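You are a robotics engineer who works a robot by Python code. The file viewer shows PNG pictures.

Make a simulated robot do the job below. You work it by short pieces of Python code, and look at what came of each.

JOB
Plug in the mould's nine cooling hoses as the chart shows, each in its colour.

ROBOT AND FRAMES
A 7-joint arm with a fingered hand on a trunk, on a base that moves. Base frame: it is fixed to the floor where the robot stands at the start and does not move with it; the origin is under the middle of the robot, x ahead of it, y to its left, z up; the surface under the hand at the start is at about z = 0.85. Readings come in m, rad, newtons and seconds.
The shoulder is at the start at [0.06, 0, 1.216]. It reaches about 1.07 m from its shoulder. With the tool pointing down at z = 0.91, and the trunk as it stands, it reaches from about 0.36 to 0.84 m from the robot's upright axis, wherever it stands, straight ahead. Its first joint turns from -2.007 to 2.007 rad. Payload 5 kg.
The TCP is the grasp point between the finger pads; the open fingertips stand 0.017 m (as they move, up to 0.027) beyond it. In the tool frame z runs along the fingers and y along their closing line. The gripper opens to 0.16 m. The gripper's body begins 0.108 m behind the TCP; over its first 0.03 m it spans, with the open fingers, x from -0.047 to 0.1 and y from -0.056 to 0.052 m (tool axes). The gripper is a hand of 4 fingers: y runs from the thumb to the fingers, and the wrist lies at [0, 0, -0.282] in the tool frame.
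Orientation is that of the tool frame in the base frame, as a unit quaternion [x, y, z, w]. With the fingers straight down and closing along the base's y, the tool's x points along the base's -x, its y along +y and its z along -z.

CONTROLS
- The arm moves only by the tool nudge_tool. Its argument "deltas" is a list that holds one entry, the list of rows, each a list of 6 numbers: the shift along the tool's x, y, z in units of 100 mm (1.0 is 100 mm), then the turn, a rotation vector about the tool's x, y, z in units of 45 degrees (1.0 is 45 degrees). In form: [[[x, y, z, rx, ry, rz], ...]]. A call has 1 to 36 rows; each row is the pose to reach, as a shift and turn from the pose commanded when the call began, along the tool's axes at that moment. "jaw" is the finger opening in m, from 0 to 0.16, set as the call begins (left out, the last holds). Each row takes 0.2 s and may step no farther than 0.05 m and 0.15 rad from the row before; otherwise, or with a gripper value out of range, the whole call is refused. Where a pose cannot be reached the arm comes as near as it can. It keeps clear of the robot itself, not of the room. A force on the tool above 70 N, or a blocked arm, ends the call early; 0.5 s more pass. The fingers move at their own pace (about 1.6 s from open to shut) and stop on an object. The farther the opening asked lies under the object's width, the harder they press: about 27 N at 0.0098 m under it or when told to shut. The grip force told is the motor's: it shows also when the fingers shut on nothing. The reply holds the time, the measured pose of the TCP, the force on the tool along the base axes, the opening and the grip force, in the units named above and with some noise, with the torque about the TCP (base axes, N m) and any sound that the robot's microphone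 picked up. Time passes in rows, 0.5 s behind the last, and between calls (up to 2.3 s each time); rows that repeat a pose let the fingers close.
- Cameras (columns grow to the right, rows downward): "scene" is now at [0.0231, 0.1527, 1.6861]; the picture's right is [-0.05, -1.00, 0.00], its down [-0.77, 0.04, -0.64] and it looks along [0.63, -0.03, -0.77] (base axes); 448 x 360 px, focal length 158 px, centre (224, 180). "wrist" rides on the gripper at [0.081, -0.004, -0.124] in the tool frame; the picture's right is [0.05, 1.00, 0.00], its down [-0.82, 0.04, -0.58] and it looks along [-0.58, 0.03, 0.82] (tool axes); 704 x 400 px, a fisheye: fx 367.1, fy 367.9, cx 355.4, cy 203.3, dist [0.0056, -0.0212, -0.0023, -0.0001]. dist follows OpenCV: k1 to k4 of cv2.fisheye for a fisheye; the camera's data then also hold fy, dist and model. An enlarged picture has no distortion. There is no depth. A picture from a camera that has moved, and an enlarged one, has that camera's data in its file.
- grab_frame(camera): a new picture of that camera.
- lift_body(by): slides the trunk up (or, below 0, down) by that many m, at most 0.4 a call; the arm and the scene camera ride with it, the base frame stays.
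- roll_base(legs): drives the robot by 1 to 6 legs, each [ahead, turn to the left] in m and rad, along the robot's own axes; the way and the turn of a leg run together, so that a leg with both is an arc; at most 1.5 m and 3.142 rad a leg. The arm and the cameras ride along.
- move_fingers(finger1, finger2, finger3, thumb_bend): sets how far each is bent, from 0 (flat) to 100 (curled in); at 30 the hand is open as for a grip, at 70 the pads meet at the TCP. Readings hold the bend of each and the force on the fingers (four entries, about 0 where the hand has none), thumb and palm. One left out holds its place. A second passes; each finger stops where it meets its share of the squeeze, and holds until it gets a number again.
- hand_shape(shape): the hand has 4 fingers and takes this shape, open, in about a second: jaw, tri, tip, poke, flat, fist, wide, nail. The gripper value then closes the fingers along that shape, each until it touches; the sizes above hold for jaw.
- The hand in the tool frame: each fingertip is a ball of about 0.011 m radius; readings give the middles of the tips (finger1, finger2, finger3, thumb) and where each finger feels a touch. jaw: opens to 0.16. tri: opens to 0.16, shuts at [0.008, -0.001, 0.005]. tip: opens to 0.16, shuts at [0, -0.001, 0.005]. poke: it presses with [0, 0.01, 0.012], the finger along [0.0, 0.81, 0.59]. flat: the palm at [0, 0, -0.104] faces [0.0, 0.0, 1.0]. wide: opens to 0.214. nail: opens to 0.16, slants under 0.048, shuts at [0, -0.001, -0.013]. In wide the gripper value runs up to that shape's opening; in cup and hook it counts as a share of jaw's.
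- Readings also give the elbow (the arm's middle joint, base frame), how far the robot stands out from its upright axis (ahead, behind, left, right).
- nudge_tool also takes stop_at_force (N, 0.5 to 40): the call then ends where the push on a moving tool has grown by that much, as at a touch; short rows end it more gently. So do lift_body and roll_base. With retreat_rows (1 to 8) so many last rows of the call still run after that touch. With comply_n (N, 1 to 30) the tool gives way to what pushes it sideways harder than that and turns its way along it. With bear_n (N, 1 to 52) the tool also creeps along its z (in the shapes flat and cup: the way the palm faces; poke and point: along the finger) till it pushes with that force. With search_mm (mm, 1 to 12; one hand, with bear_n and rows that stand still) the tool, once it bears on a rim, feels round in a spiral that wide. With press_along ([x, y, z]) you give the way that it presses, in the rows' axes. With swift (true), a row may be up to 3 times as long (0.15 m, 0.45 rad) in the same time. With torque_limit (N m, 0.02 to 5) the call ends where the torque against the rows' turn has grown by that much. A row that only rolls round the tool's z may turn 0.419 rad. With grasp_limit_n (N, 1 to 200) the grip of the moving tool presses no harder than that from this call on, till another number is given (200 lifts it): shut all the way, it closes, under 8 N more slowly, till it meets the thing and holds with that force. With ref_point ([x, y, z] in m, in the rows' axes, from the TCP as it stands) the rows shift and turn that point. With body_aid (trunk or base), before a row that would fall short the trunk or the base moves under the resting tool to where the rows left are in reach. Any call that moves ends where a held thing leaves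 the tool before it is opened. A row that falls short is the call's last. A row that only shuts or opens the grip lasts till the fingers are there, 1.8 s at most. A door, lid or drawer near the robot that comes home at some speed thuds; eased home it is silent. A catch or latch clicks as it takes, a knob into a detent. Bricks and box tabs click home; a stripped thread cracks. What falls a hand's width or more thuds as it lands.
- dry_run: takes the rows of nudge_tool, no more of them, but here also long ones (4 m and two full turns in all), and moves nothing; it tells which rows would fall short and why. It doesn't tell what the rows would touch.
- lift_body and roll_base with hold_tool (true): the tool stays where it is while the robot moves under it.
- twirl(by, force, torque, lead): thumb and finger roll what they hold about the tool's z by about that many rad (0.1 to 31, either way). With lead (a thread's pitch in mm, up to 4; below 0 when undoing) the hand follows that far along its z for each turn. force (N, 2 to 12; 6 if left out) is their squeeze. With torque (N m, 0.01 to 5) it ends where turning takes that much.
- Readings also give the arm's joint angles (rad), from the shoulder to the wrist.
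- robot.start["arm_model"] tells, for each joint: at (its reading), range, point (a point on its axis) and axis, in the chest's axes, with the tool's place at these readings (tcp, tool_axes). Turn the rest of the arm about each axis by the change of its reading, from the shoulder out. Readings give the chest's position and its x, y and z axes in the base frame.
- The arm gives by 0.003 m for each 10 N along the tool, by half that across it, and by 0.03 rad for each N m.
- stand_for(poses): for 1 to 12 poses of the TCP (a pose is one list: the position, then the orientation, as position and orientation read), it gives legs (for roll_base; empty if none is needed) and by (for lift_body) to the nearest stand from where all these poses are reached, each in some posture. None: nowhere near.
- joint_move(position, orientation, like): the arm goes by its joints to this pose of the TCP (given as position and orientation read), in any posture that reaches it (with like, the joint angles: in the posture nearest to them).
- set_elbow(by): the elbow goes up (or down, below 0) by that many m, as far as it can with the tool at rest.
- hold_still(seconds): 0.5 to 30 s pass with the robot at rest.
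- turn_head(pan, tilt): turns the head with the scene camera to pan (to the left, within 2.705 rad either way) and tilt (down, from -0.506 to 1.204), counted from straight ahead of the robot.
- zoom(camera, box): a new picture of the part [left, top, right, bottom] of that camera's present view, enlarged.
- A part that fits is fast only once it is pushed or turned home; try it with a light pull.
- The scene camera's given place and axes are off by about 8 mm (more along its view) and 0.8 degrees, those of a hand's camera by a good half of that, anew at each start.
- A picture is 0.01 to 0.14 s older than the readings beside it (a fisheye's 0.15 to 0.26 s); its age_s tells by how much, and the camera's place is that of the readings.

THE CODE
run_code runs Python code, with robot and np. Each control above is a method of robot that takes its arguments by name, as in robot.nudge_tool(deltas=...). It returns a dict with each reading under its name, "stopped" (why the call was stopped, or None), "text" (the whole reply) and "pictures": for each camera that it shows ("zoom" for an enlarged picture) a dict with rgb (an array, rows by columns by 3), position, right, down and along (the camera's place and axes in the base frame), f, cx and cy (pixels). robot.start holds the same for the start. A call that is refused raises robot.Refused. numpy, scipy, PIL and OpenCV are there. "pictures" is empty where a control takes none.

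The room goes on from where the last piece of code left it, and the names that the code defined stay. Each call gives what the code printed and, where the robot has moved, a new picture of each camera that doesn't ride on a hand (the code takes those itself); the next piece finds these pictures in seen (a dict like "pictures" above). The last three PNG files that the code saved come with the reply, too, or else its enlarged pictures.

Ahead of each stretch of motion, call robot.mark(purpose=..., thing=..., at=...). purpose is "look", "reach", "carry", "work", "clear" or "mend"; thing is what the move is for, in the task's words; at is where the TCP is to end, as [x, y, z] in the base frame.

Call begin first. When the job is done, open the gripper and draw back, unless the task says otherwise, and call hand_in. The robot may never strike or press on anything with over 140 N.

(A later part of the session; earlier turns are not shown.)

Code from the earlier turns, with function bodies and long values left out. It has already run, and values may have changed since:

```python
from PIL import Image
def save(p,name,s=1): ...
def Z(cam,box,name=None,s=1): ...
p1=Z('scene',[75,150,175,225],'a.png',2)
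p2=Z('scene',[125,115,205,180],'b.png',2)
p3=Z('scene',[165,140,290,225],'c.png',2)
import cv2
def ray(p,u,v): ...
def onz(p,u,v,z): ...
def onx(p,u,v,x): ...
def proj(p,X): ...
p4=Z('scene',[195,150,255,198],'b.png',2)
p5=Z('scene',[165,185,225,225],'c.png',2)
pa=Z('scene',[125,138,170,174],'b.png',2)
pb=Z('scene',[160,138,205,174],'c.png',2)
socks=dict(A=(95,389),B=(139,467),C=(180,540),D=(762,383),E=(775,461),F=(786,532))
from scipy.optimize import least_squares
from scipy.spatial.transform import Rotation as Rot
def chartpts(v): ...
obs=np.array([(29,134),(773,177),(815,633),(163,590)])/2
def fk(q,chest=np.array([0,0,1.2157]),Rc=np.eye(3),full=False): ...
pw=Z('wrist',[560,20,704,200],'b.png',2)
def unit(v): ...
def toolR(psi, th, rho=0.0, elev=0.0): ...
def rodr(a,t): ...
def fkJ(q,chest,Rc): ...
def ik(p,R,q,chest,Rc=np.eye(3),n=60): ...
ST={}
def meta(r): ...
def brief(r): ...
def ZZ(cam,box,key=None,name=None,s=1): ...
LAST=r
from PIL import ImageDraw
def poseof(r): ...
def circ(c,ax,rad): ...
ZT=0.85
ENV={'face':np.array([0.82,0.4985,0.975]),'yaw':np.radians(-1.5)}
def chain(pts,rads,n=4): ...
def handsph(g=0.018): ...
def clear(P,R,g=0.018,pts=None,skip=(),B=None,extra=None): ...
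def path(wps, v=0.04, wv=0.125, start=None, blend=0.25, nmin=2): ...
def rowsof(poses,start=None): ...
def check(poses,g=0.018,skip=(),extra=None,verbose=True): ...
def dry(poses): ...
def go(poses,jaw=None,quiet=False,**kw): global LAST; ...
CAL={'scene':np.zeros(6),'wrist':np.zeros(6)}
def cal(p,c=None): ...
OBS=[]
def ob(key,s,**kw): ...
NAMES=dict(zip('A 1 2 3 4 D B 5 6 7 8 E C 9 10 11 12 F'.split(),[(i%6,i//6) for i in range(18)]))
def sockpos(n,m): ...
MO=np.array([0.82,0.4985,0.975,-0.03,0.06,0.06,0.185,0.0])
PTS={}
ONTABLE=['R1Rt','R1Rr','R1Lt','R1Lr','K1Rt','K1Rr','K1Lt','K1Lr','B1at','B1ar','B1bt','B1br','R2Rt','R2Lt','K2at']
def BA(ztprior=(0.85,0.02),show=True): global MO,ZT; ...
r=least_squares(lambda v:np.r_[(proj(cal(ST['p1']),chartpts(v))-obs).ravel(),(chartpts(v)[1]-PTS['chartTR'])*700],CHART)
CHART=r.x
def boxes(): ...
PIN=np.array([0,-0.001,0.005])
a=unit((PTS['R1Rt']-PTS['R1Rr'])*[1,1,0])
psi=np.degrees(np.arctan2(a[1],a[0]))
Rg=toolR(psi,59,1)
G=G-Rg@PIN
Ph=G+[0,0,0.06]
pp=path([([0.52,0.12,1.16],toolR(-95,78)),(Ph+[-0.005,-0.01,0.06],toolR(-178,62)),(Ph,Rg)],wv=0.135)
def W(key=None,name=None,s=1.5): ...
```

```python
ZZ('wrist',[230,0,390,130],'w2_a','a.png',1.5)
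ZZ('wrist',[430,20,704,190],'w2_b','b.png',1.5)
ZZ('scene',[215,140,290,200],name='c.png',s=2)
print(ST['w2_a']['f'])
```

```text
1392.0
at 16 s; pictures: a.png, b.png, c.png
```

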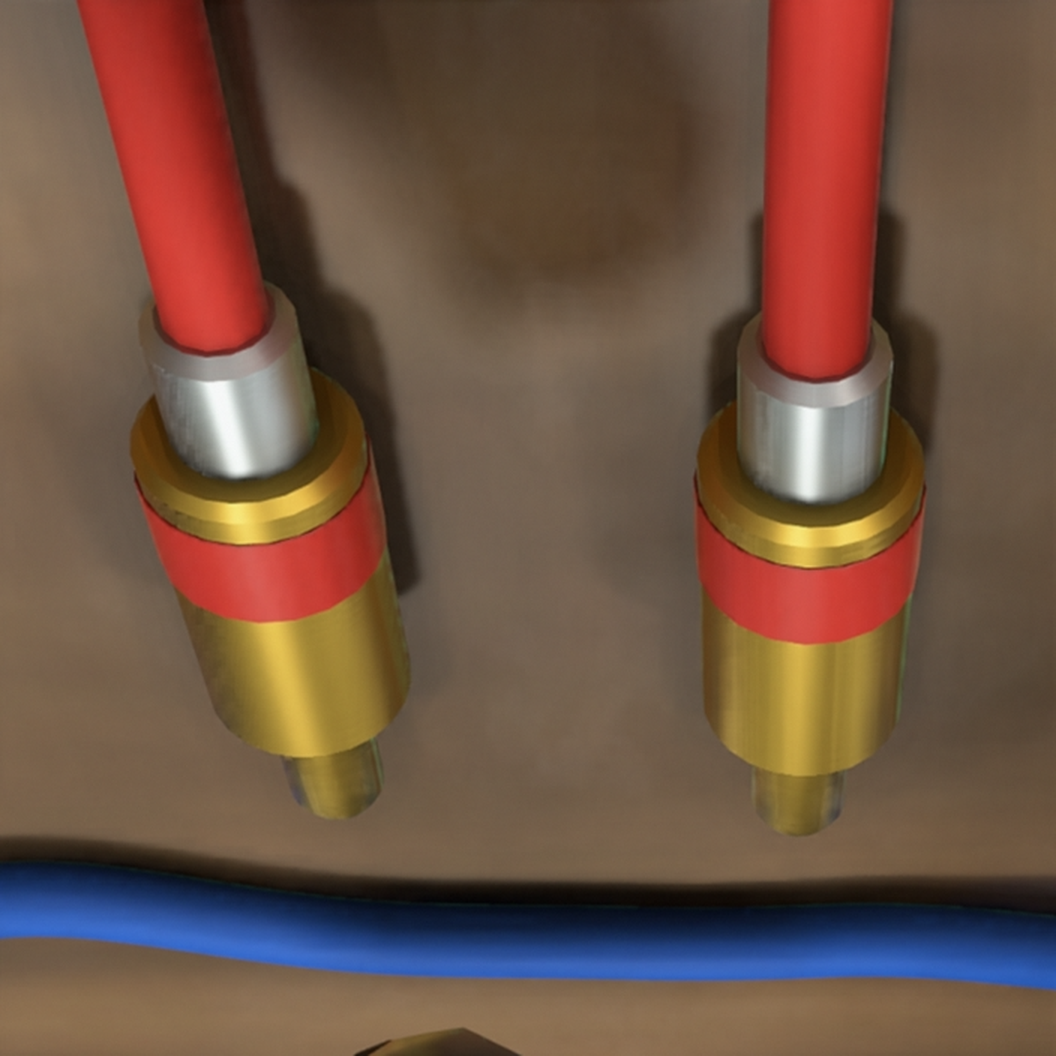

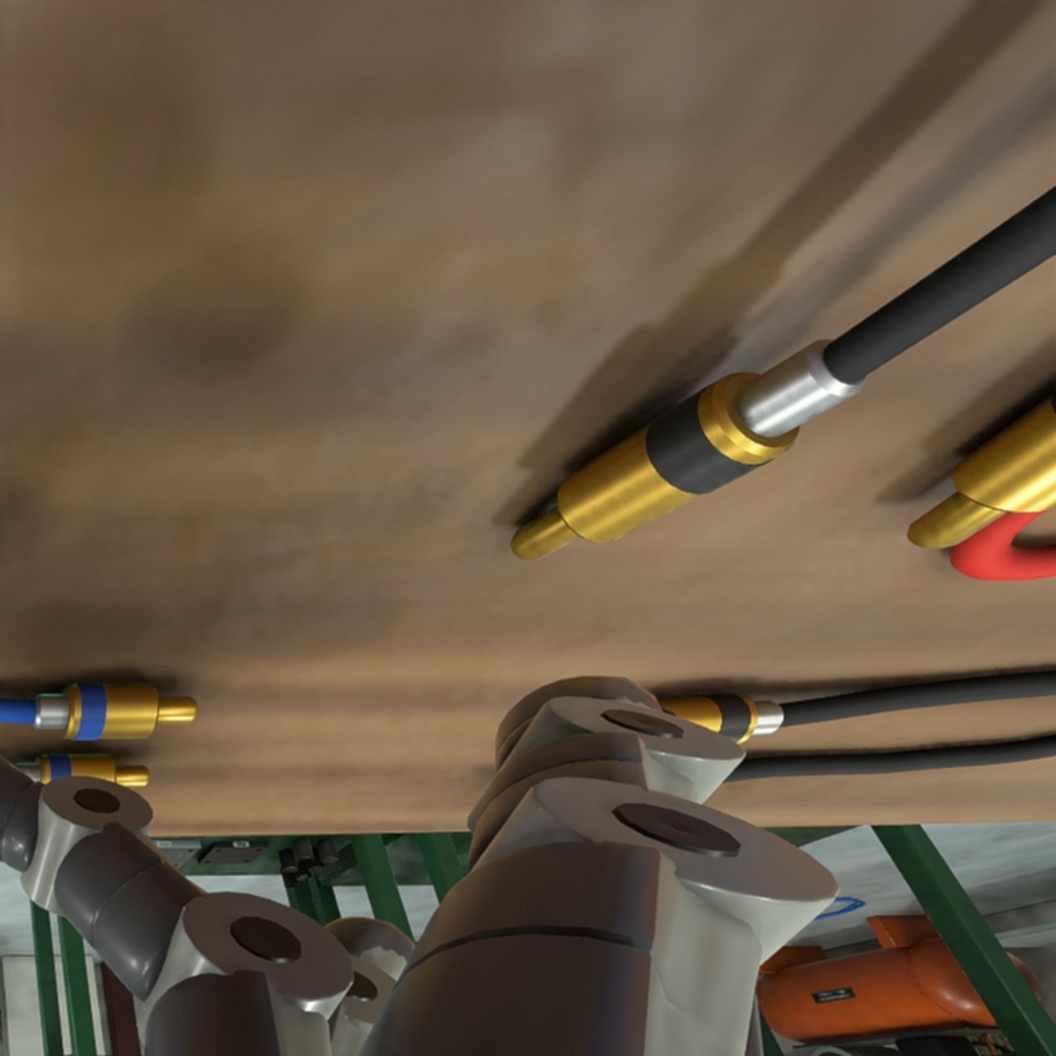

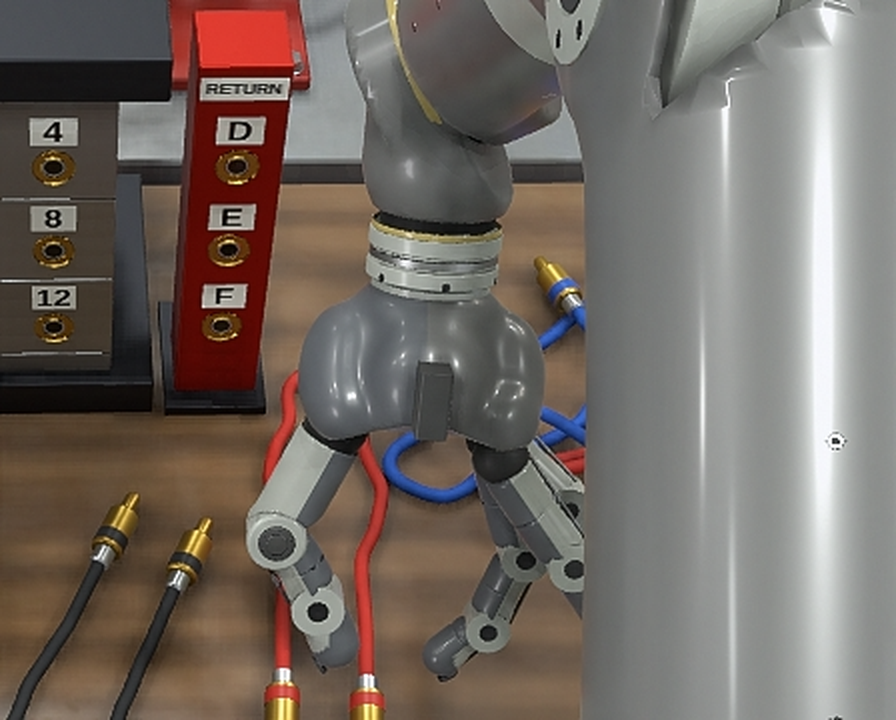

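```python
from scipy.ndimage import map_coordinates, gaussian_filter
DIM=dict(rn=0.0037,ln=0.0148,rb=0.009,b0=0.0305,b1=0.0375,lb=0.041,rf=0.0058,lf=0.051)
def segs(D): return [(0.001,D['ln'],D['rn']),(D['ln']+.001,D['b0'],D['rb']),(D['b0'],D['b1'],D['rb']+.0002),(D['b1'],D['lb']-.0012,D['rb']),(D['lb'],D['lf']-.001,D['rf'])]
def circs(D): return [(0.001,D['rn']),(D['ln']+.001,D['rb']),(D['b0'],D['rb']+.0002),(D['b1'],D['rb']+.0002),(D['lb']-.0012,D['rb']),(D['lb'],D['rf']),(D['lf']-.001,D['rf']),(D['lf'],0.004)]
def contour(tip,a,C,D):
    # points and tangents of the plug's outline; a points from the rear to the tip
    v=C-tip; vp=v-a*(v@a); dist=np.linalg.norm(vp); e1=vp/dist; e2=np.cross(a,e1); X=[];T=[]
    for (s0,s1,r),n in zip(segs(D),(8,10,6,1,7)):
        c=min(r/dist,.99); ss=s0+(s1-s0)*(np.arange(n)+.5)/n
        for sg in(1,-1):
            X.append(tip-np.outer(ss,a)+r*(c*e1+sg*np.sqrt(1-c*c)*e2)); T.append(np.tile(a,(n,1)))
    for (s,r),n in zip(circs(D),(16,28,36,36,28,20,20,16)):
        t=(np.arange(n)+.5)/n*2*np.pi; X.append(tip-s*a+r*(np.outer(np.cos(t),e1)+np.outer(np.sin(t),e2))); T.append(np.outer(-np.sin(t),e1)+np.outer(np.cos(t),e2))
    return np.vstack(X),np.vstack(T)
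def visible(X,tip,a,C,D):
    d=C-X; d/=np.linalg.norm(d,axis=1)[:,None]; Y=X[:,None]+d[:,None]*np.r_[np.linspace(.0005,.004,8),np.linspace(.005,.07,60)][None,:,None]-tip
    s=-(Y@a); rr=np.linalg.norm(Y+s[...,None]*a,axis=2); hid=np.zeros(len(X),bool)
    for s0,s1,r in segs(D)+[(D['lb']-.002,D['lb'],D['rb']-.001),(D['lf']-.001,.075,.004)]: hid|=((s>s0)&(s<s1)&(rr<r-.00025)).any(1)
    return ~hid
def lab(p):
    if 'lab' not in p:
        L=cv2.cvtColor(p['rgb'].astype(np.float32)/255,cv2.COLOR_RGB2Lab); L[...,0]*=0.6; p['lab']=np.stack([gaussian_filter(L[...,k],0.9) for k in range(3)])
    return p['lab']
def edgesearch(p,uv,nrm,rng):
    L=lab(p); ts=np.arange(-rng-1,rng+1.01,0.5); Q=uv[:,None]+nrm[:,None]*ts[None,:,None]; tg=np.stack([-nrm[:,1],nrm[:,0]],1)
    prof=np.stack([sum(map_coordinates(L[k],[Q[...,1]+o*tg[:,None,1],Q[...,0]+o*tg[:,None,0]],order=1,mode='nearest') for o in(-1.5,0,1.5))/3 for k in range(3)],-1)
    g=np.linalg.norm(prof[:,4:]-prof[:,:-4],axis=2); t=ts[2:-2]; gs=np.minimum(g,14)+0.05*g
    pk=np.zeros_like(g,bool); pk[:,1:-1]=(g[:,1:-1]>=g[:,:-2])&(g[:,1:-1]>g[:,2:])
    i=np.argmax(gs*pk*np.exp(-0.5*(t/(0.8*rng))**2),1); i=np.clip(i,1,len(t)-2); k=np.arange(len(uv)); a_,b_,c_=g[k,i-1],g[k,i],g[k,i+1]
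    off=t[i]+0.25*np.clip((a_-c_)/np.minimum(a_-2*b_+c_,-1e-6),-1,1)
    H,Wd=L.shape[1:]; ok=(uv[:,0]>3)&(uv[:,0]<Wd-4)&(uv[:,1]>3)&(uv[:,1]<H-4)&pk[k,i]
    return off,np.clip((b_-2)/8,0,1)*ok
def avec(psi,el): return np.array([np.cos(psi)*np.cos(el),np.sin(psi)*np.cos(el),np.sin(el)])
def aang(a): return np.arctan2(a[1],a[0]),np.arcsin(np.clip(a[2],-1,1))
def matches(p,tip,a,D,rng,mask=None):
    X,T=contour(tip,a,p['position'],D); uv=proj(p,X); tg=proj(p,X+T*1e-4)-uv; tg/=np.linalg.norm(tg,axis=1)[:,None]+1e-12; nrm=np.stack([tg[:,1],-tg[:,0]],1)
    off,wt=edgesearch(p,uv,nrm,rng); wt=wt*visible(X,tip,a,p['position'],D)
    if mask is not None: wt=wt*mask(X,uv)
    return uv+nrm*off[:,None],nrm,wt
def fitplug(ps,tip,a,prior=None,rmm=(2.,1.5,1.,.7,.5,.35,.3),mask=None,D=None):
    D=D or DIM; M=0.028; x=np.r_[tip-a*M,aang(a)]; qs=[]
    for p in ps: lab(p); qs.append(cal(p))
    for rm in rmm:
        a=avec(*x[3:]); tip=x[:3]+a*M; ms=[]
        for p in qs:
            sc=p['f']/np.linalg.norm(tip-p['position']); rng=max(2.5,rm*1e-3*sc); ms.append((p,matches(p,tip,a,D,rng,mask),max(0.7,rng/5)))
        def res(x):
            a=avec(*x[3:]); tip=x[:3]+a*M; out=[]
            for p,(m,n,wt),sg in ms: out.append(((proj(p,contour(tip,a,p['position'],D)[0])-m)*n).sum(1)/sg*wt)
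            if prior: out.append(np.atleast_1d(prior(tip,a)))
            return np.concatenate(out)
        n_img=sum(len(m[1][2]) for m in ms)
        def rho(z):
            o=np.stack([np.log1p(z),1/(1+z),-1/(1+z)**2]); o[0,n_img:]=z[n_img:]; o[1,n_img:]=1; o[2,n_img:]=0; return o
        r=least_squares(res,x,loss=rho,x_scale=[.001,.001,.001,.03,.03],max_nfev=25); x=r.x
    a=avec(*x[3:]); wt=np.concatenate([m[1][2] for m in ms]); inl=int(((np.abs(r.fun[:n_img])<1.2*wt)&(wt>.3)).sum())
    return x[:3]+a*M,a,inl
def overlay(p,plugs,name,s=1.5,marks=(),D=None):
    D=D or DIM; q=cal(p); im=Image.fromarray(p['rgb']); im=im.resize((int(im.width*s),int(im.height*s)),Image.LANCZOS); d=ImageDraw.Draw(im)
    for tip,a in plugs:
        X,T=contour(tip,a,q['position'],D)
        for u,v in (proj(q,X[visible(X,tip,a,q['position'],D)])+.5)*s-.5: d.ellipse([u-1,v-1,u+1,v+1],fill='lime')
    for X in marks:
        u,v=(proj(q,X)[0]+.5)*s-.5; d.line([u-6,v,u+6,v],fill='magenta'); d.line([u,v-6,u,v+6],fill='magenta')
    if name: im.save(name)
    return im
def show(n,tip,a,inl=None): print(n,'tip',tip,'psi %.1f el %.1f'%tuple(np.degrees(aang(a))),'inl',inl)
PL={}
for n in('R1R','R1L'):
    t0=PTS[n+'t']; a0=unit(t0-PTS[n+'r'])
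    for key in('w2_a','w1_h1'):
        t,a,inl=fitplug([ST[key]],t0,a0,prior=lambda t,a:[(t[2]-a[2]*.028-ZT-.009)/.002,a[2]/.02],rmm=(3,3,2,1.5,1,.7,.5,.35,.3)); PL[n,key]=(t,a); show(n+key,t,a,inl)
overlay(ST['w2_a'],[PL['R1R','w2_a'],PL['R1L','w2_a']],'a.png'); overlay(ST['w1_h1'],[PL['R1R','w1_h1'],PL['R1L','w1_h1']],'b.png',2)
```

```text
R1Rw2_a tip [0.5253 0.2416 0.8525] psi 173.8 el 1.6 inl 40
R1Rw1_h1 tip [0.537  0.2385 0.8572] psi 175.1 el 1.7 inl 99
R1Lw2_a tip [0.5359 0.2853 0.8572] psi 172.1 el 1.5 inl 27
R1Lw1_h1 tip [0.5421 0.2824 0.8562] psi 175.3 el 1.5 inl 95
at 16 s; pictures: a.png, b.png
```

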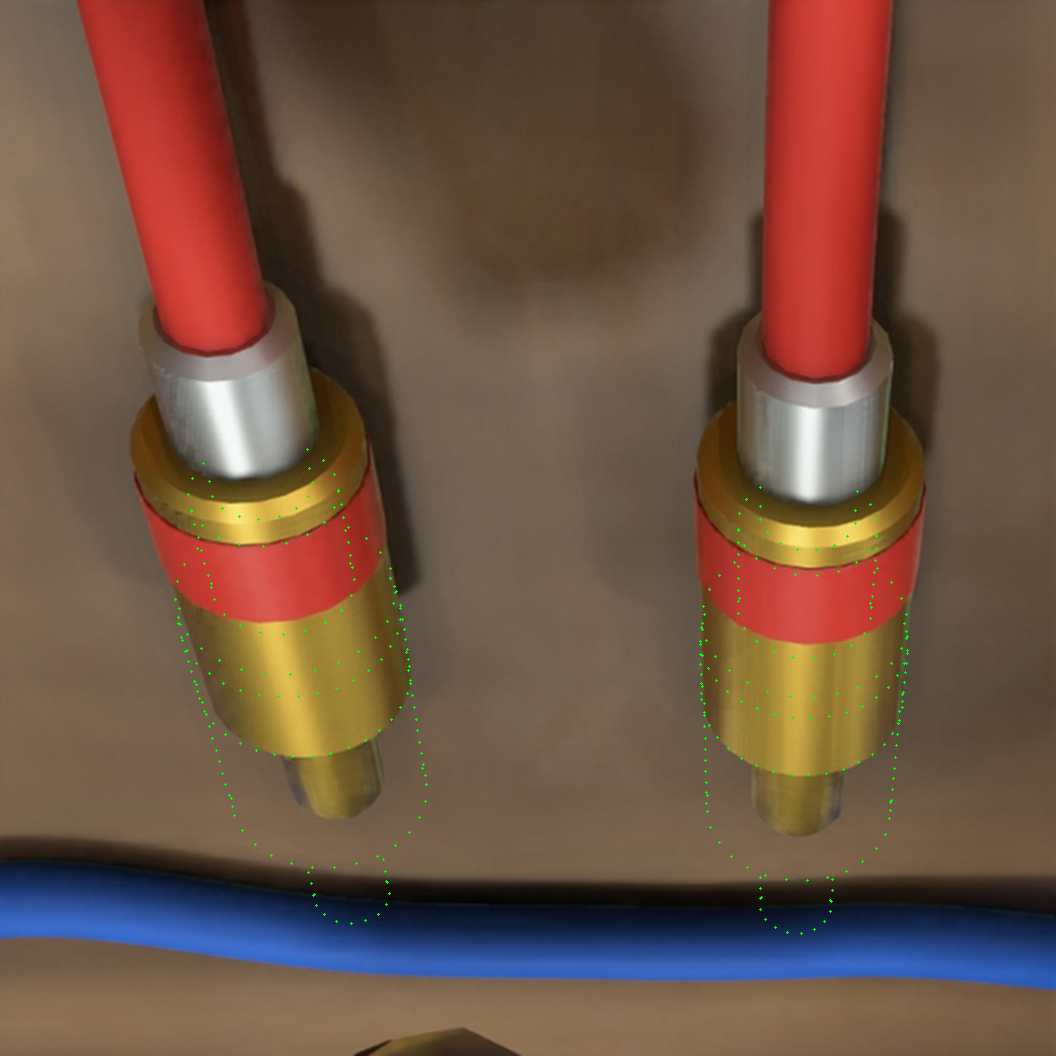

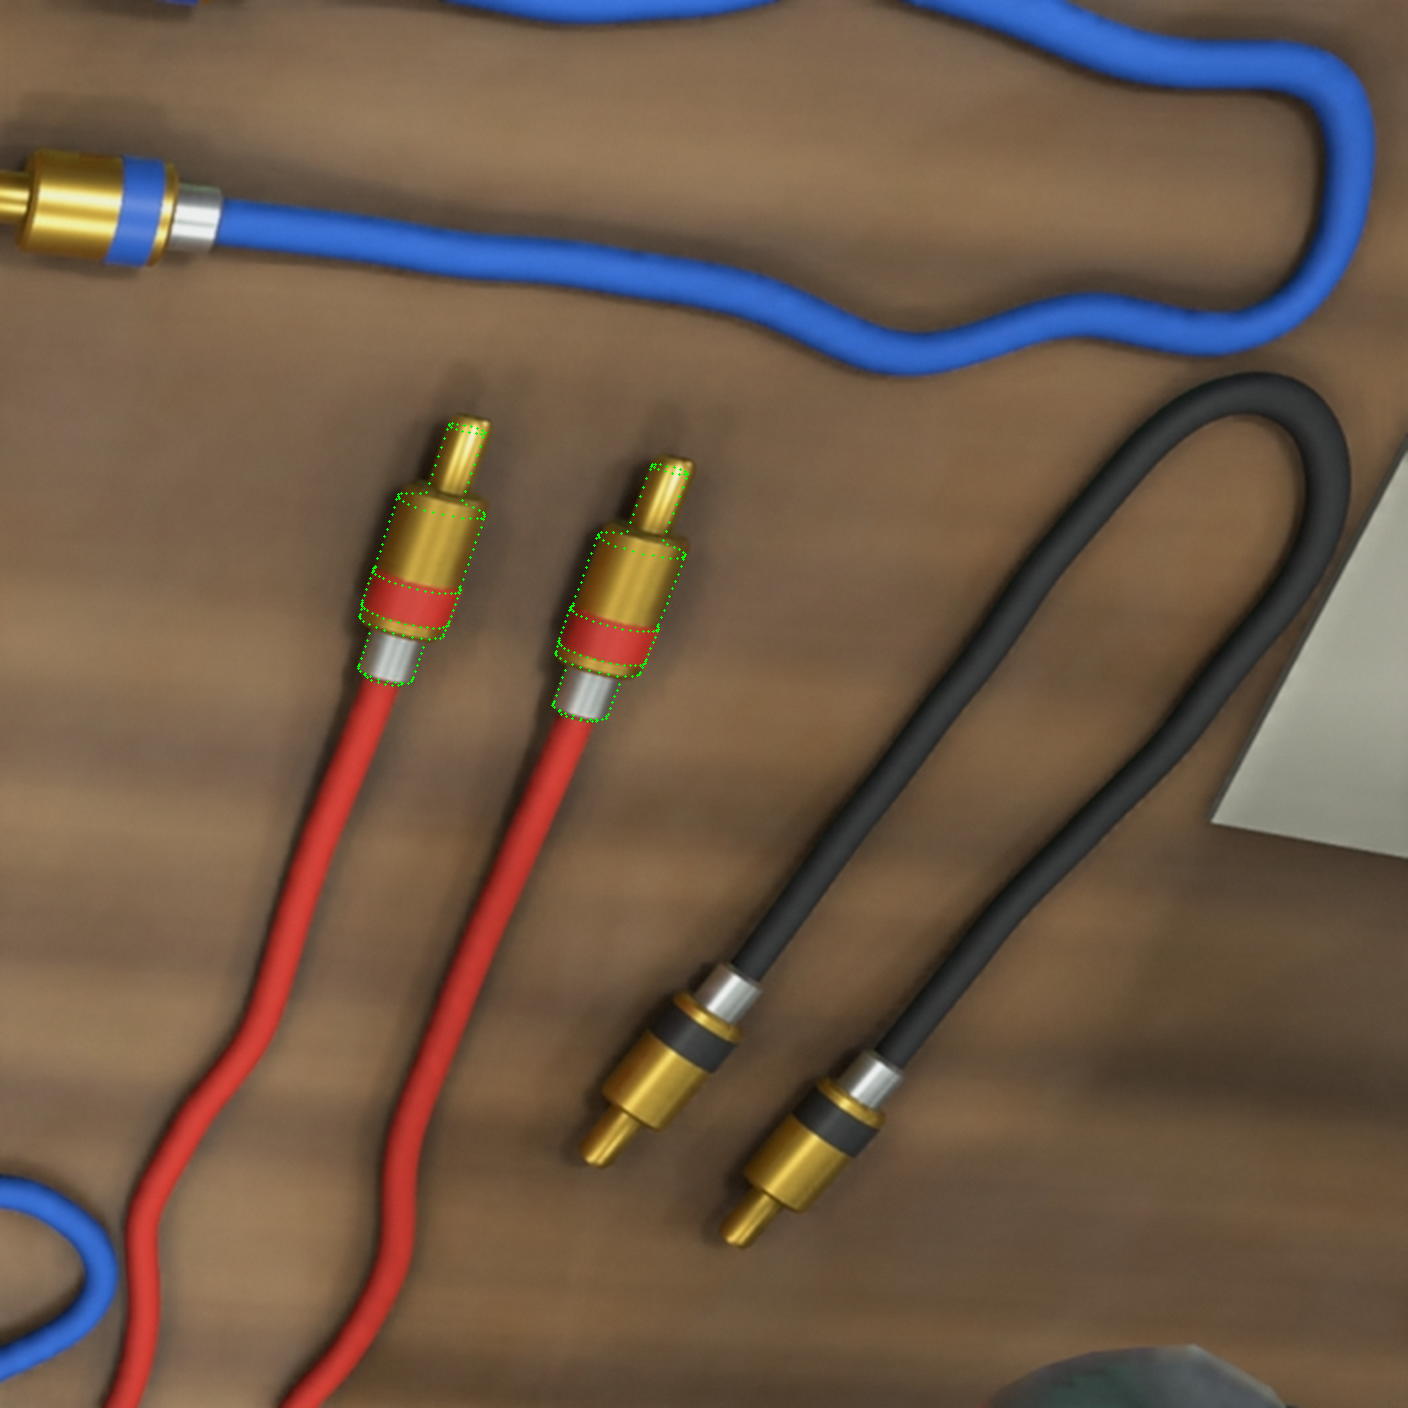

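```python
ob('w2_a',1.5,R1Rt=(798,805),R1Rr=(816,340),R1Lt=(338,790),R1Lr=(213,314))
ob('w2_b',1.5,B1at=(196,709),B1ar=(37,712),B1bt=(148,775),K3Lt=(521,547))
ob('w2',1.5,chartB=(63,88),chartBR=(227,284))
BA()
for n in('R1Rt','R1Rr','R1Lt','R1Lr','K1Rt','K1Lt','B1at','chartTR','chartB'): print(n,PTS[n])
for n in('R1R','R1L'):
    t0=PTS[n+'t']; a0=unit(t0-PTS[n+'r'])
    for key in('w2_a','w1_h1'):
        t,a,inl=fitplug([ST[key]],t0,a0,prior=lambda t,a:[(t[2]-a[2]*.028-ZT-.009)/.002,a[2]/.02]); PL[n,key]=(t,a); show(n+key,t,a,inl)
overlay(ST['w2_a'],[PL['R1R','w2_a'],PL['R1L','w2_a']],'a.png')
```

```text
cost 31.379226621407934 352 
scene [-0.0029  0.0002 -0.0086 -0.0179  0.0153 -0.0167] 
wrist [-0.0007  0.0009  0.006  -0.0011  0.0025 -0.0025] [0.0009 0.0027 0.0028 0.0031 0.0022 0.0025] 
mould [ 0.7948  0.4869  0.9669 -0.0024  0.0602  0.0605  0.1855  0.    ] [0.0021 0.0016 0.0039 0.0036 0.0002 0.0003 0.0007 0.0003] 
ZT 0.8439875198214195 0.003571655475588962
[('p2', 'postTR', array([-3.5, -0.4])), ('w2', 'chartBR', array([-0. ,  2.8])), ('w2_b', 'B1at', array([-2.9,  1. ]))]
R1Rt [0.5395 0.2402 0.8531]
R1Rr [0.5906 0.2344 0.8528]
R1Lt [0.5443 0.284  0.8531]
R1Lr [0.5955 0.2784 0.8529]
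K1Rt [0.6953 0.3121 0.8528]
K1Lt [0.714  0.3519 0.8527]
B1at [0.5055 0.1287 0.853 ]
chartTR [0.5697 0.4335 1.1095]
chartB [0.6102 0.4293 0.8459]
R1Rw2_a tip [0.5404 0.2401 0.8545] psi 173.6 el 1.5 inl 89
R1Rw1_h1 tip [0.5401 0.239  0.8517] psi 175.1 el 1.8 inl 97
R1Lw2_a tip [0.5456 0.2832 0.8547] psi 174.2 el 1.5 inl 72
R1Lw1_h1 tip [0.5451 0.2829 0.851 ] psi 175.4 el 1.7 inl 96
at 16 s; pictures: a.png
```

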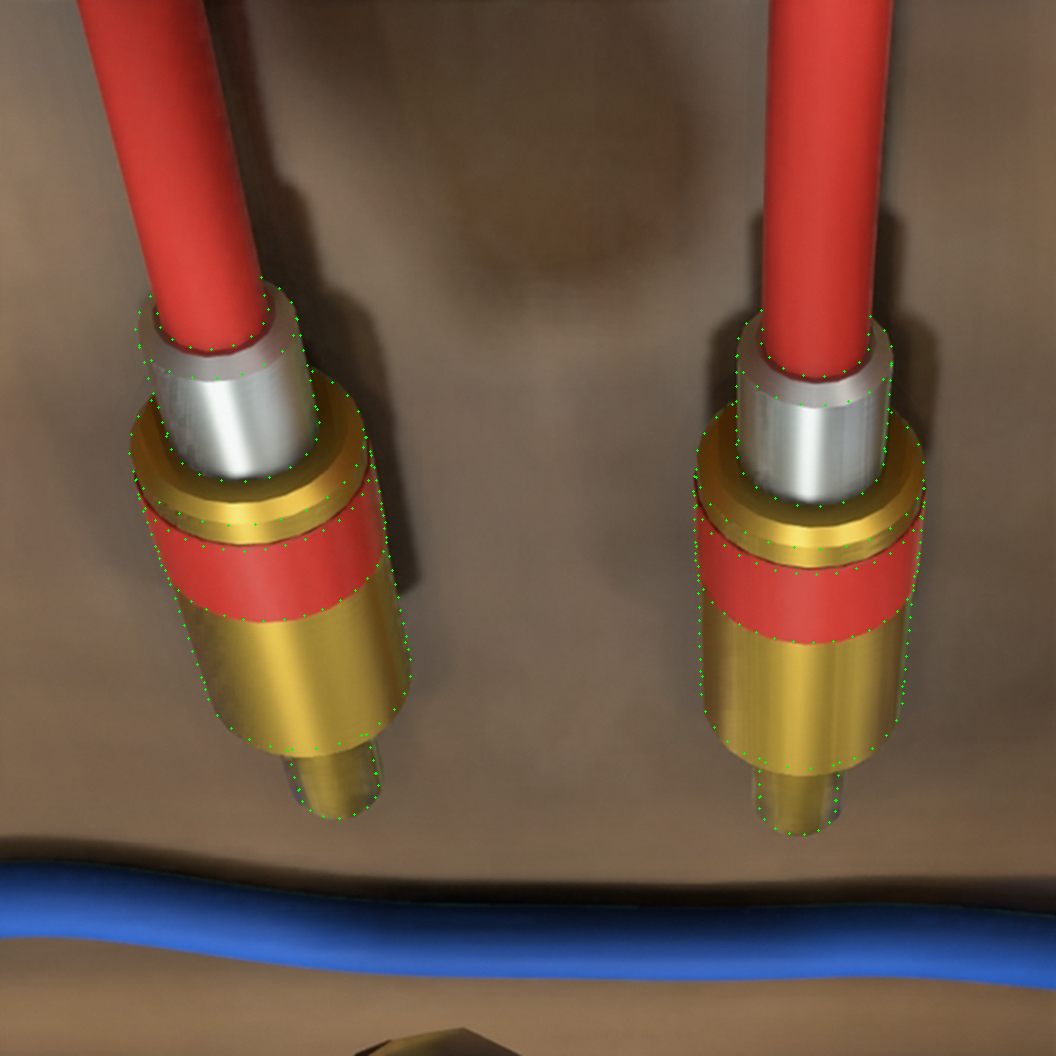

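```python
items=[('w2_a',)+PL['R1R','w2_a'],('w2_a',)+PL['R1L','w2_a'],('w1_h1',)+PL['R1R','w1_h1'],('w1_h1',)+PL['R1L','w1_h1']]
for n,key in (('K1R','w1_h1'),('K1L','w1_h1'),('B1a','w2_b')):
    t,a,inl=fitplug([ST[key]],PTS[n+'t'],unit(PTS[n+'t']-PTS[n+'r'])); items.append((key,t,a)); show(n,t,a,inl)
t,a,inl=fitplug([ST['w2_b']],PTS['K3Lt'],avec(np.radians(175),np.radians(-15)),rmm=(3,3,2,2,1.5,1,.7,.5,.35)); show('K3L',t,a,inl); items.append(('w2_b',t,a))
dk=['rn','ln','b0','b1','lb','rf','lf']
for rm in(1,.7,.5,.4):
    ms=[]
    for key,t,a in items:
        p=cal(ST[key]); rng=max(2.5,rm*1e-3*p['f']/np.linalg.norm(t-p['position'])); ms.append((p,matches(p,t,a,DIM,rng),max(.7,rng/5)))
    def res(x):
        D=dict(DIM,**dict(zip(dk,x[:7]))); out=[]
        for (p,(m,n,wt),sg),y in zip(ms,x[7:].reshape(-1,5)): out.append(((proj(p,contour(y[:3],avec(*y[3:]),p['position'],D)[0])-m)*n).sum(1)/sg*wt)
        return np.concatenate(out)
    r=least_squares(res,np.r_[[DIM[k] for k in dk],np.concatenate([np.r_[t,aang(a)] for _,t,a in items])],loss='cauchy',x_scale=np.r_[[.001]*7,[.001,.001,.001,.03,.03]*len(items)],max_nfev=20)
    DIM.update(zip(dk,r.x[:7])); items=[(it[0],y[:3],avec(*y[3:])) for it,y in zip(items,r.x[7:].reshape(-1,5))]
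print({k:round(v*1000,2) for k,v in DIM.items()})
for it in items: show(*it)
overlay(ST['w2_a'],[it[1:] for it in items[:2]],'a.png'); overlay(ST['w2_b'],[it[1:] for it in items[6:]],'b.png')
```

```text
K1R tip [0.6947 0.3089 0.8544] psi -27.8 el 3.5 inl 72
K1L tip [0.7121 0.3473 0.857 ] psi -28.5 el 4.0 inl 65
B1a tip [0.5101 0.1299 0.8555] psi -90.1 el 1.4 inl 95
K3L tip [0.5636 0.0692 0.8479] psi 169.5 el -13.5 inl 76
{'rn': np.float64(4.04), 'ln': np.float64(14.47), 'rb': 9.0, 'b0': np.float64(31.74), 'b1': np.float64(39.96), 'lb': np.float64(42.88), 'rf': np.float64(5.82), 'lf': np.float64(52.96)}
w2_a tip [0.5383 0.2403 0.8523] psi 173.6 el -0.6 inl None
w2_a tip [0.5432 0.2843 0.8522] psi 173.5 el -0.6 inl None
w1_h1 tip [0.5399 0.2424 0.842 ] psi 174.4 el -0.2 inl None
w1_h1 tip [0.548  0.2917 0.8295] psi 171.9 el -6.5 inl None
w1_h1 tip [0.7035 0.3182 0.8345] psi -25.3 el 1.0 inl None
w1_h1 tip [0.7246 0.3626 0.8287] psi -25.5 el 1.1 inl None
w2_b tip [0.5028 0.1267 0.8504] psi -91.7 el 0.0 inl None
w2_b tip [0.5607 0.0635 0.8435] psi 173.9 el -16.1 inl None
at 16 s; pictures: a.png, b.png
```

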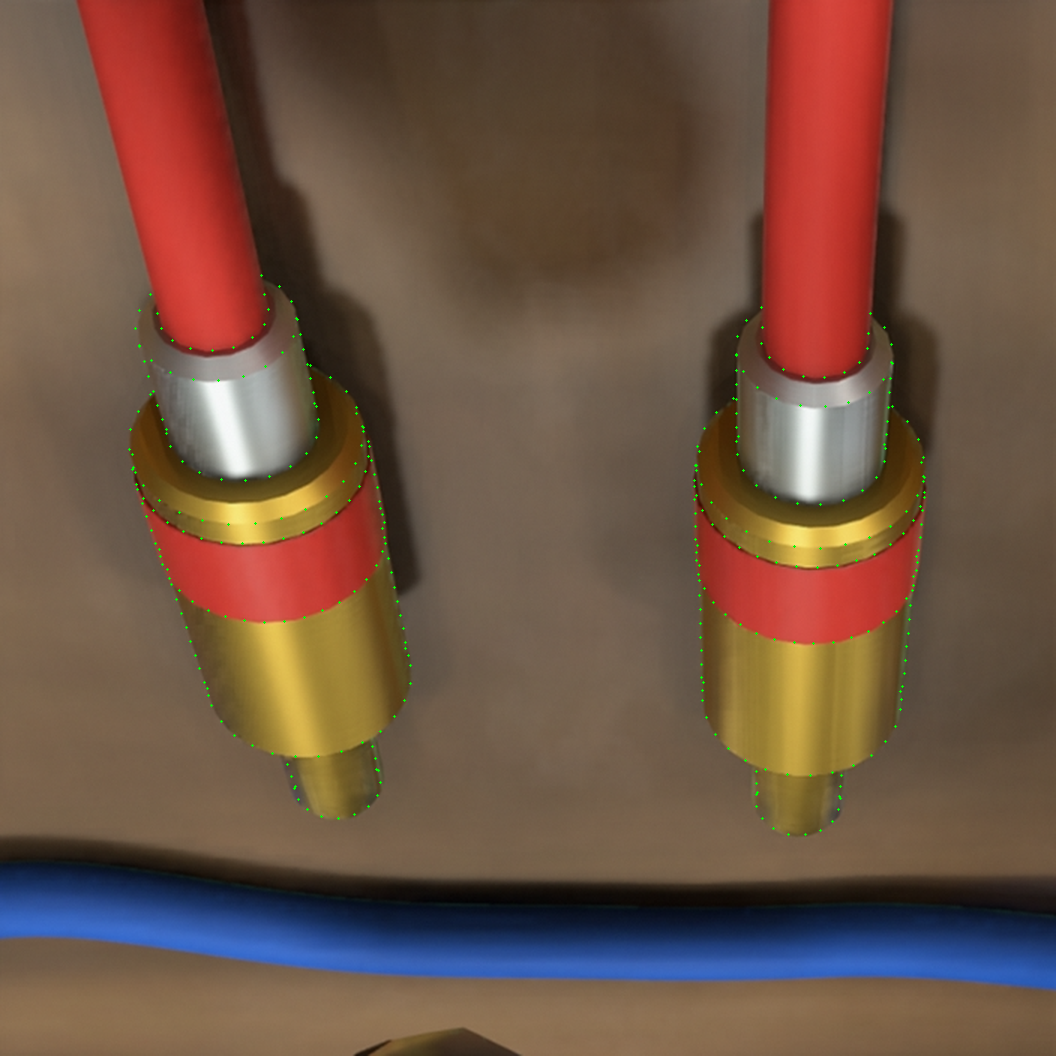

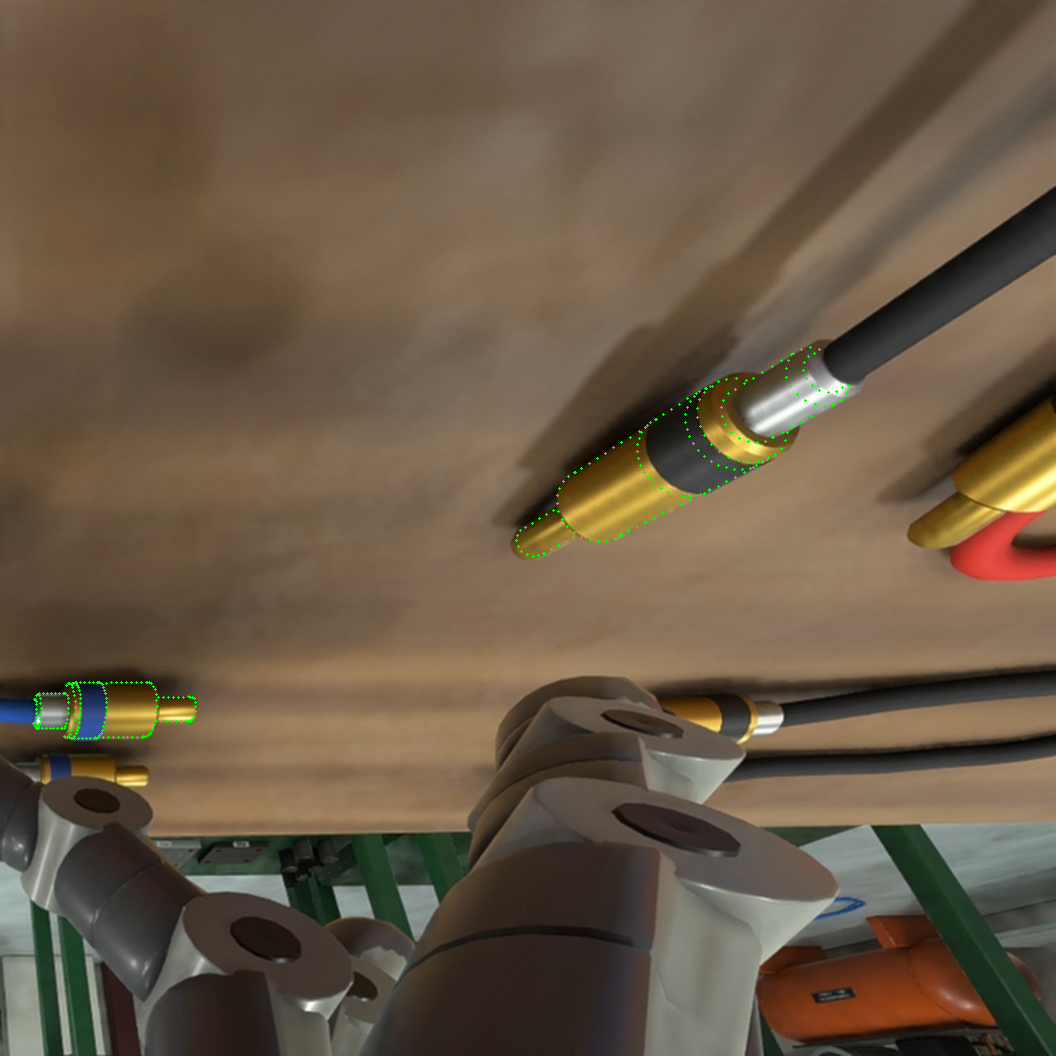

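```python
DIM.update(rn=0.004,ln=0.0142,b0=0.0313,b1=0.0394,lb=0.0423,rf=0.0058,lf=0.0523)
def handsph(g=0.018):
    H={}; y=g/2+0.011
    H['f2']=chain([[0,y,.006],[0,y+.017,-.010],[0,y*.7+.037,-.05],[0,.04,-.108]],[.011,.0125,.014,.014])
    H['th']=chain([[0,-y-.002,.004],[0,-y-.012,-.018],[0,-y*.7-.043,-.052],[0,-.04,-.108]],[.011,.013,.016,.016])
    H['f1']=chain([[.03,.124,-.015],[.03,.085,-.06],[.03,.04,-.108]],[.011,.014,.014]); H['f3']=chain([[-.03,.119,-.0086],[-.03,.083,-.058],[-.03,.04,-.108]],[.011,.014,.014])
    H['palm']=np.array([[x,yy,z,.025] for x in(-.025,0,.025) for yy in(-.032,0,.032) for z in(-.125,-.142)])
    H['cam']=np.array([[x,yy,z,.012] for x in(.07,.088) for yy in(-.014,.006) for z in(-.12,-.135)])
    H['wr']=chain([[0,0,-.165],[0,0,-.21],[0,0,-.25],[0,0,-.282]],[.033,.033,.046,.056],2)
    return H
t=np.array([0.5392,0.2402,0.853]); a=avec(np.radians(173.6),0)
Rg=toolR(173.6,59,0.5); G=t-a*0.034; G[2]=0.861; G=G-Rg@PIN
go(path([(G+[0,0,0.007],Rg)],v=0.025),jaw=0.027)
P,R=poseof(LAST)
r=go([(G+[0,0,0.007-0.003*i],Rg) for i in range(1,7)],stop_at_force=2.5)
P,R=poseof(LAST); print(LAST['finger forces'],[np.round(P+R@np.array(f),4) for f in LAST['fingertips']])
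W('w3','a.png'); ZZ('wrist',[270,60,440,230],'w3_a','b.png',1.5)
```

```text
t 16.7 pos [0.5745, 0.235, 0.8705] F [0.4, -0.6, 0.2] T [-0.01, 0.0, 0.02] gap 0.0271 gf 0.0 q [0.108, 0.977, 0.068, 1.508, -0.433, 1.412, 1.26] stopped None
  > joints allow a turn about the tool's z of: [3.491, -4.538]
  err mm [-0.9 -0.2 -1.8] deg 0.44
t 17.9 pos [0.5753, 0.2341, 0.8705] F [-0.8, -0.8, 0.9] T [0.04, -0.02, 0.05] gap 0.0272 gf 0.0 q [0.106, 0.986, 0.066, 1.496, -0.436, 1.426, 1.253] stopped stopped in row 3: the force on the tool changed by as much as was asked; the commanded pose now lies on the row's line, as far along as the tool got
  > touch: [-, -, -, [0.0073, -0.0318, 0.0161]]
  > joints allow a turn about the tool's z of: [3.316, -4.538]
  > stopped in row 3: the force on the tool changed by as much as was asked; the commanded pose now lies on the row's line, as far along as the tool got
  err mm [-0.1 -1.1 16.2] deg 0.26
[0.1, 0.0, 0.1, 0.1, 1.0, 0.0] [array([0.5943, 0.1066, 0.8685]), array([0.5695, 0.2105, 0.8659]), array([0.5413, 0.1151, 0.8968]), array([0.5763, 0.2596, 0.8668])]
at 18 s; pictures: scene, a.png, b.png
```

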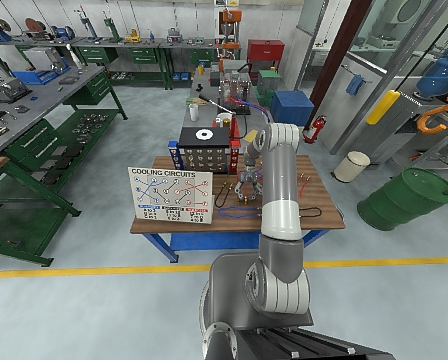

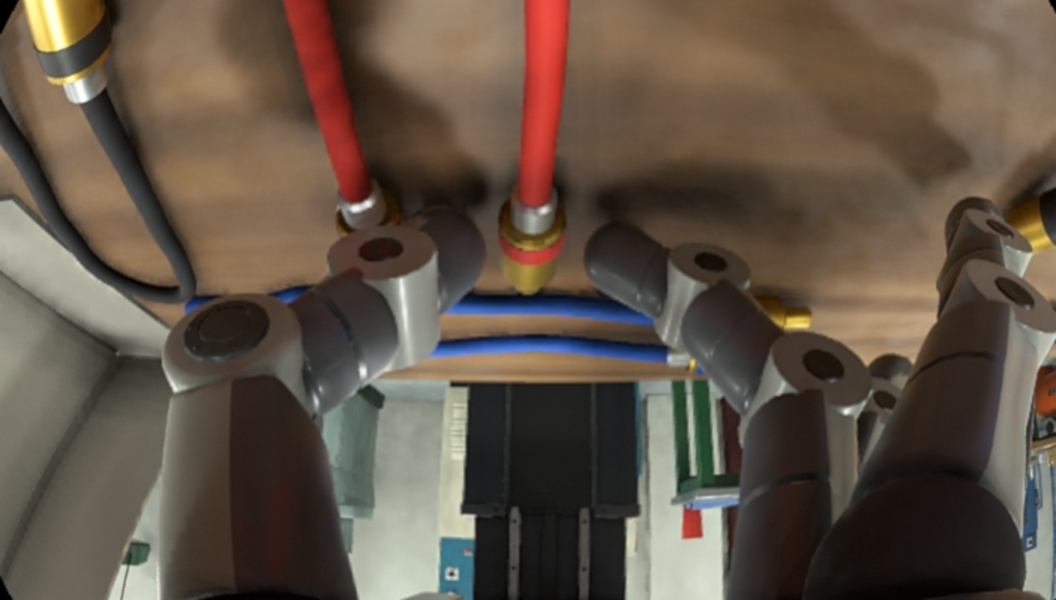

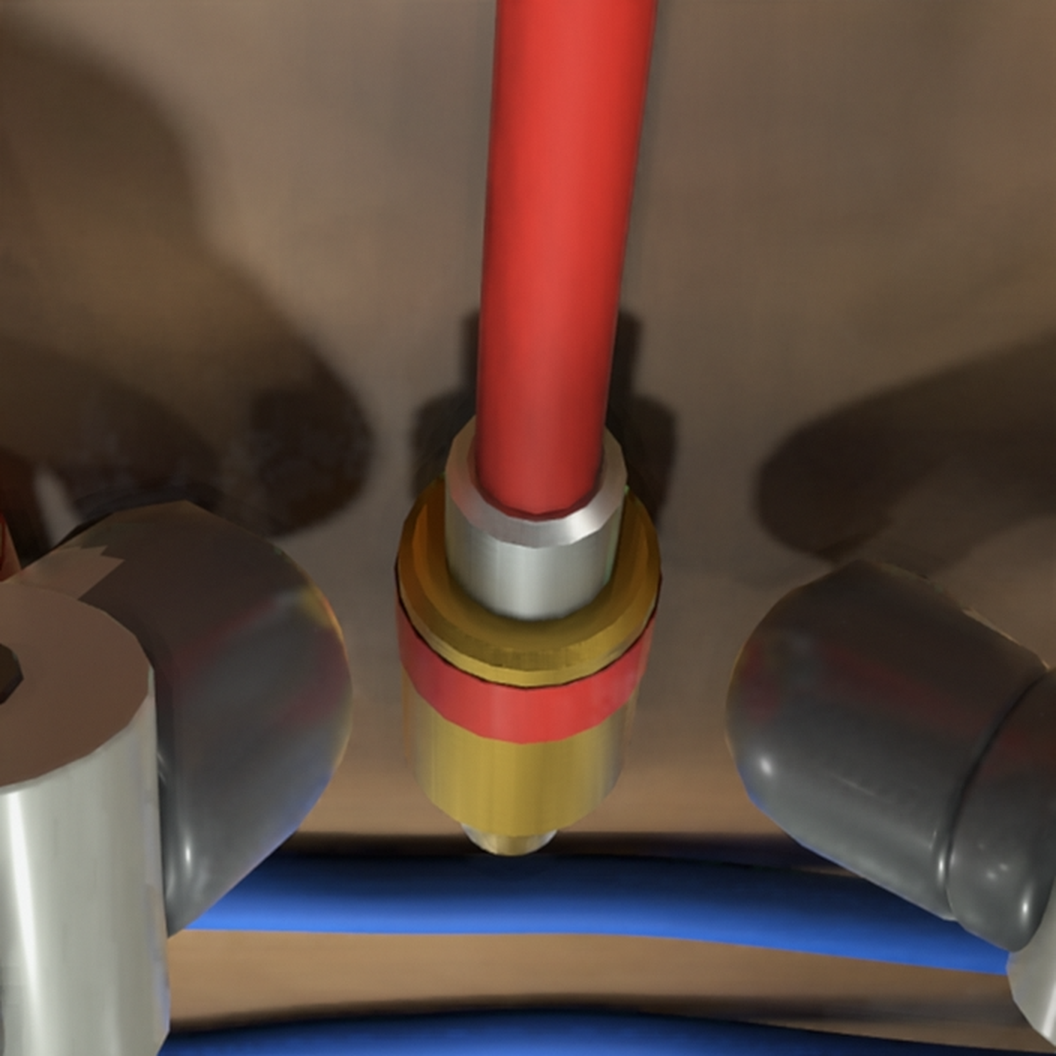

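```python
def bestfit(ps,tip,a,n=8,sp=0.002,sa=0.06,seed=0,**kw):
    rs=np.random.RandomState(seed); out=[]
    for i in range(n):
        t0=tip+(rs.randn(3)*sp if i else 0); a0=unit(a+(rs.randn(3)*sa if i else 0)); t0=t0+(a0-a)*0.028
        try: out.append(fitplug(ps,t0,a0,**kw))
        except Exception as e: print('fit',e)
    out.sort(key=lambda o:-o[2]); return out[0]
t3,a3,inl=bestfit([ST['w3_a']],np.array([0.5392,0.2402,0.855]),avec(np.radians(173.6),0),rmm=(3,2,1.5,1,.7,.5,.35,.3)); show('w3',t3,a3,inl)
t2,a2,inl=bestfit([ST['w2_a']],np.array([0.5392,0.2402,0.853]),avec(np.radians(173.6),0)); show('w2',t2,a2,inl)
P,R=poseof(LAST); print('grip pt in tool',R.T@(t3-a3*.034-P),LAST['fingertips'])
overlay(ST['w3_a'],[(t3,a3)],'a.png',marks=[P+R@np.array(f) for f in LAST['fingertips']]+[P+R@[0.0073,-0.0318,0.0161]])
ZZ('scene',[228,178,268,210],'s3','b.png',2)
```

```text
w3 tip [0.5387 0.2408 0.8549] psi 173.6 el 0.3 inl 114
w2 tip [0.539  0.2402 0.8529] psi 173.6 el -0.1 inl 132
grip pt in tool [ 0.0054 -0.0027  0.0151] [[0.0304, 0.1244, -0.0146], [-0.0001, 0.0241, 0.0057], [-0.0301, 0.1224, -0.0112], [0.0001, -0.0255, 0.004]]
at 18 s; pictures: a.png, b.png
```

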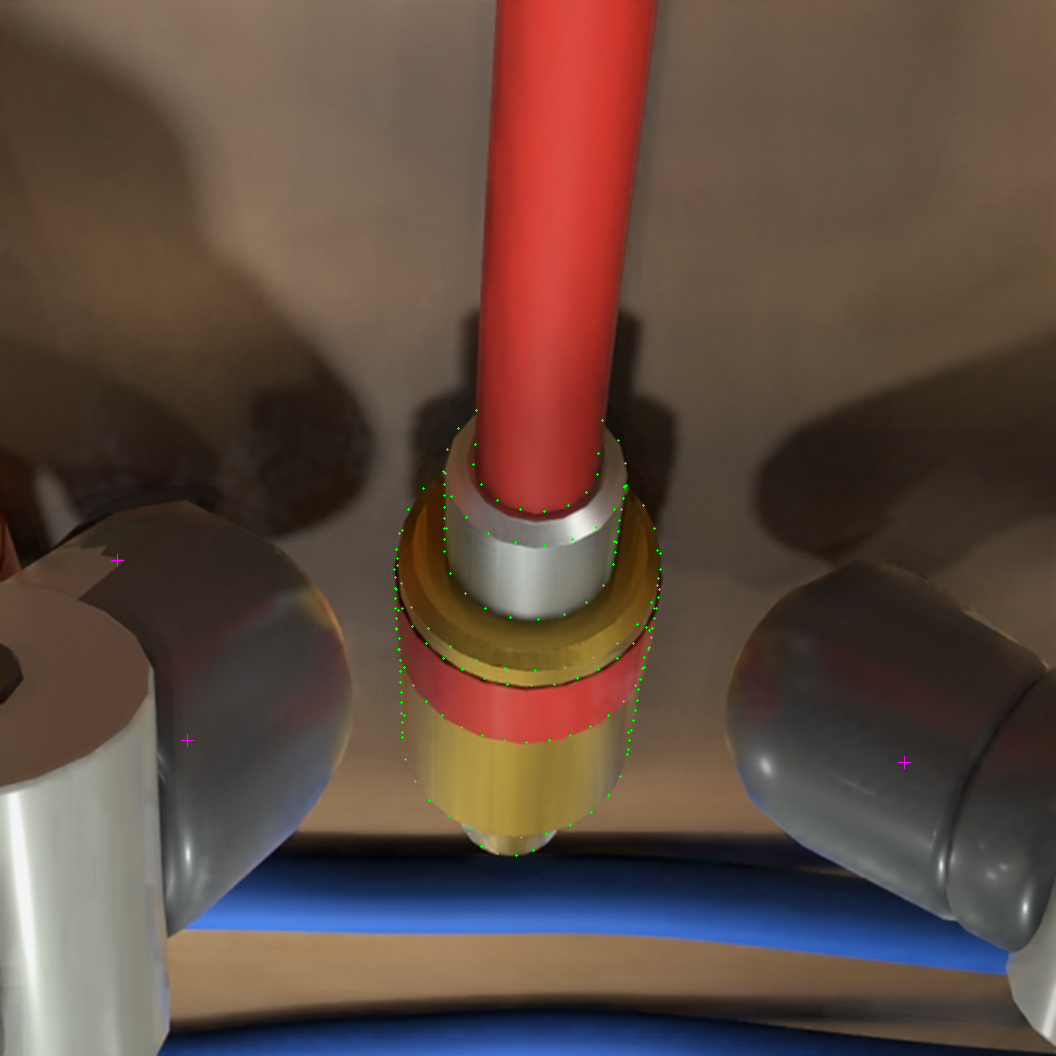

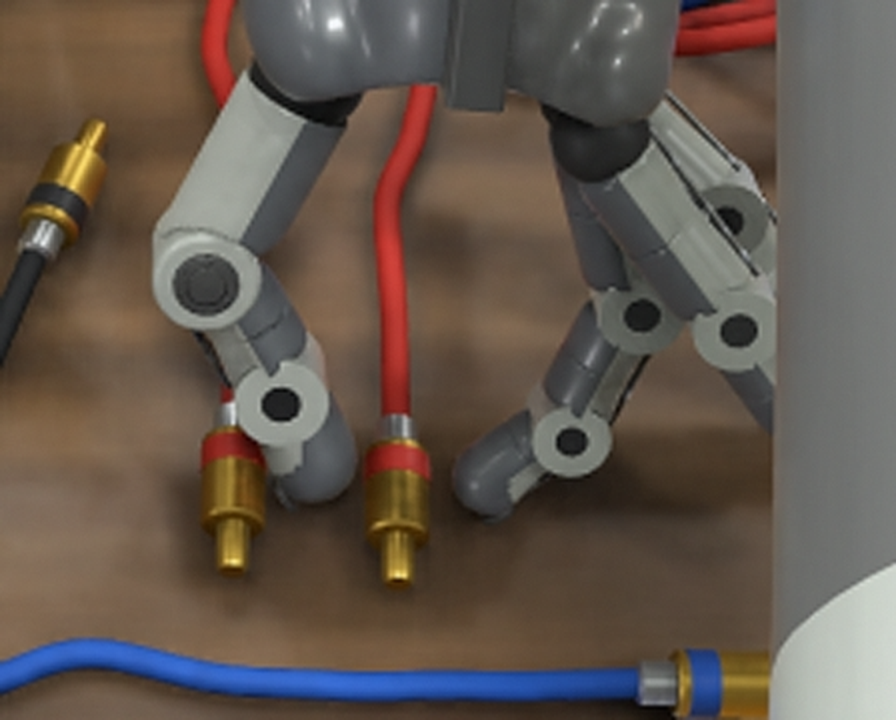

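```python
P,R=poseof(LAST)
r=go([(P-R[:,1]*0.0012,R)]*2,jaw=0.006)
print(LAST['finger forces'],LAST['fingertips'],LAST['bend'])
W('w4','a.png'); ZZ('wrist',[290,90,420,220],'w4_a','b.png',1.5); ZZ('scene',[228,178,268,210],'s4','c.png',2)
```

```text
t 18.8 pos [0.5782, 0.2349, 0.8729] F [0.3, 0.6, 9.2] T [0.0, -0.06, -0.01] gap 0.0125 gf 20.7 q [0.105, 0.983, 0.066, 1.494, -0.438, 1.431, 1.253] stopped None
  > touch: [-, [0.0028, 0.0069, 0.0118], -, [0.003, -0.0049, 0.0066]]
  > joints allow a turn about the tool's z of: [3.316, -4.538]
  err mm [ 2.8 -0.4  2.4] deg 0.11
[0.0, 14.0, 0.0, 0.0, 13.9, 0.0] [[0.03, 0.1139, -0.006], [-0.0007, 0.0107, 0.0045], [-0.0298, 0.1117, -0.0045], [0.0006, -0.0124, 0.0012]] [11.0, 70.0, 12.0, 68.0]
at 19 s; pictures: scene, a.png, b.png, c.png
```

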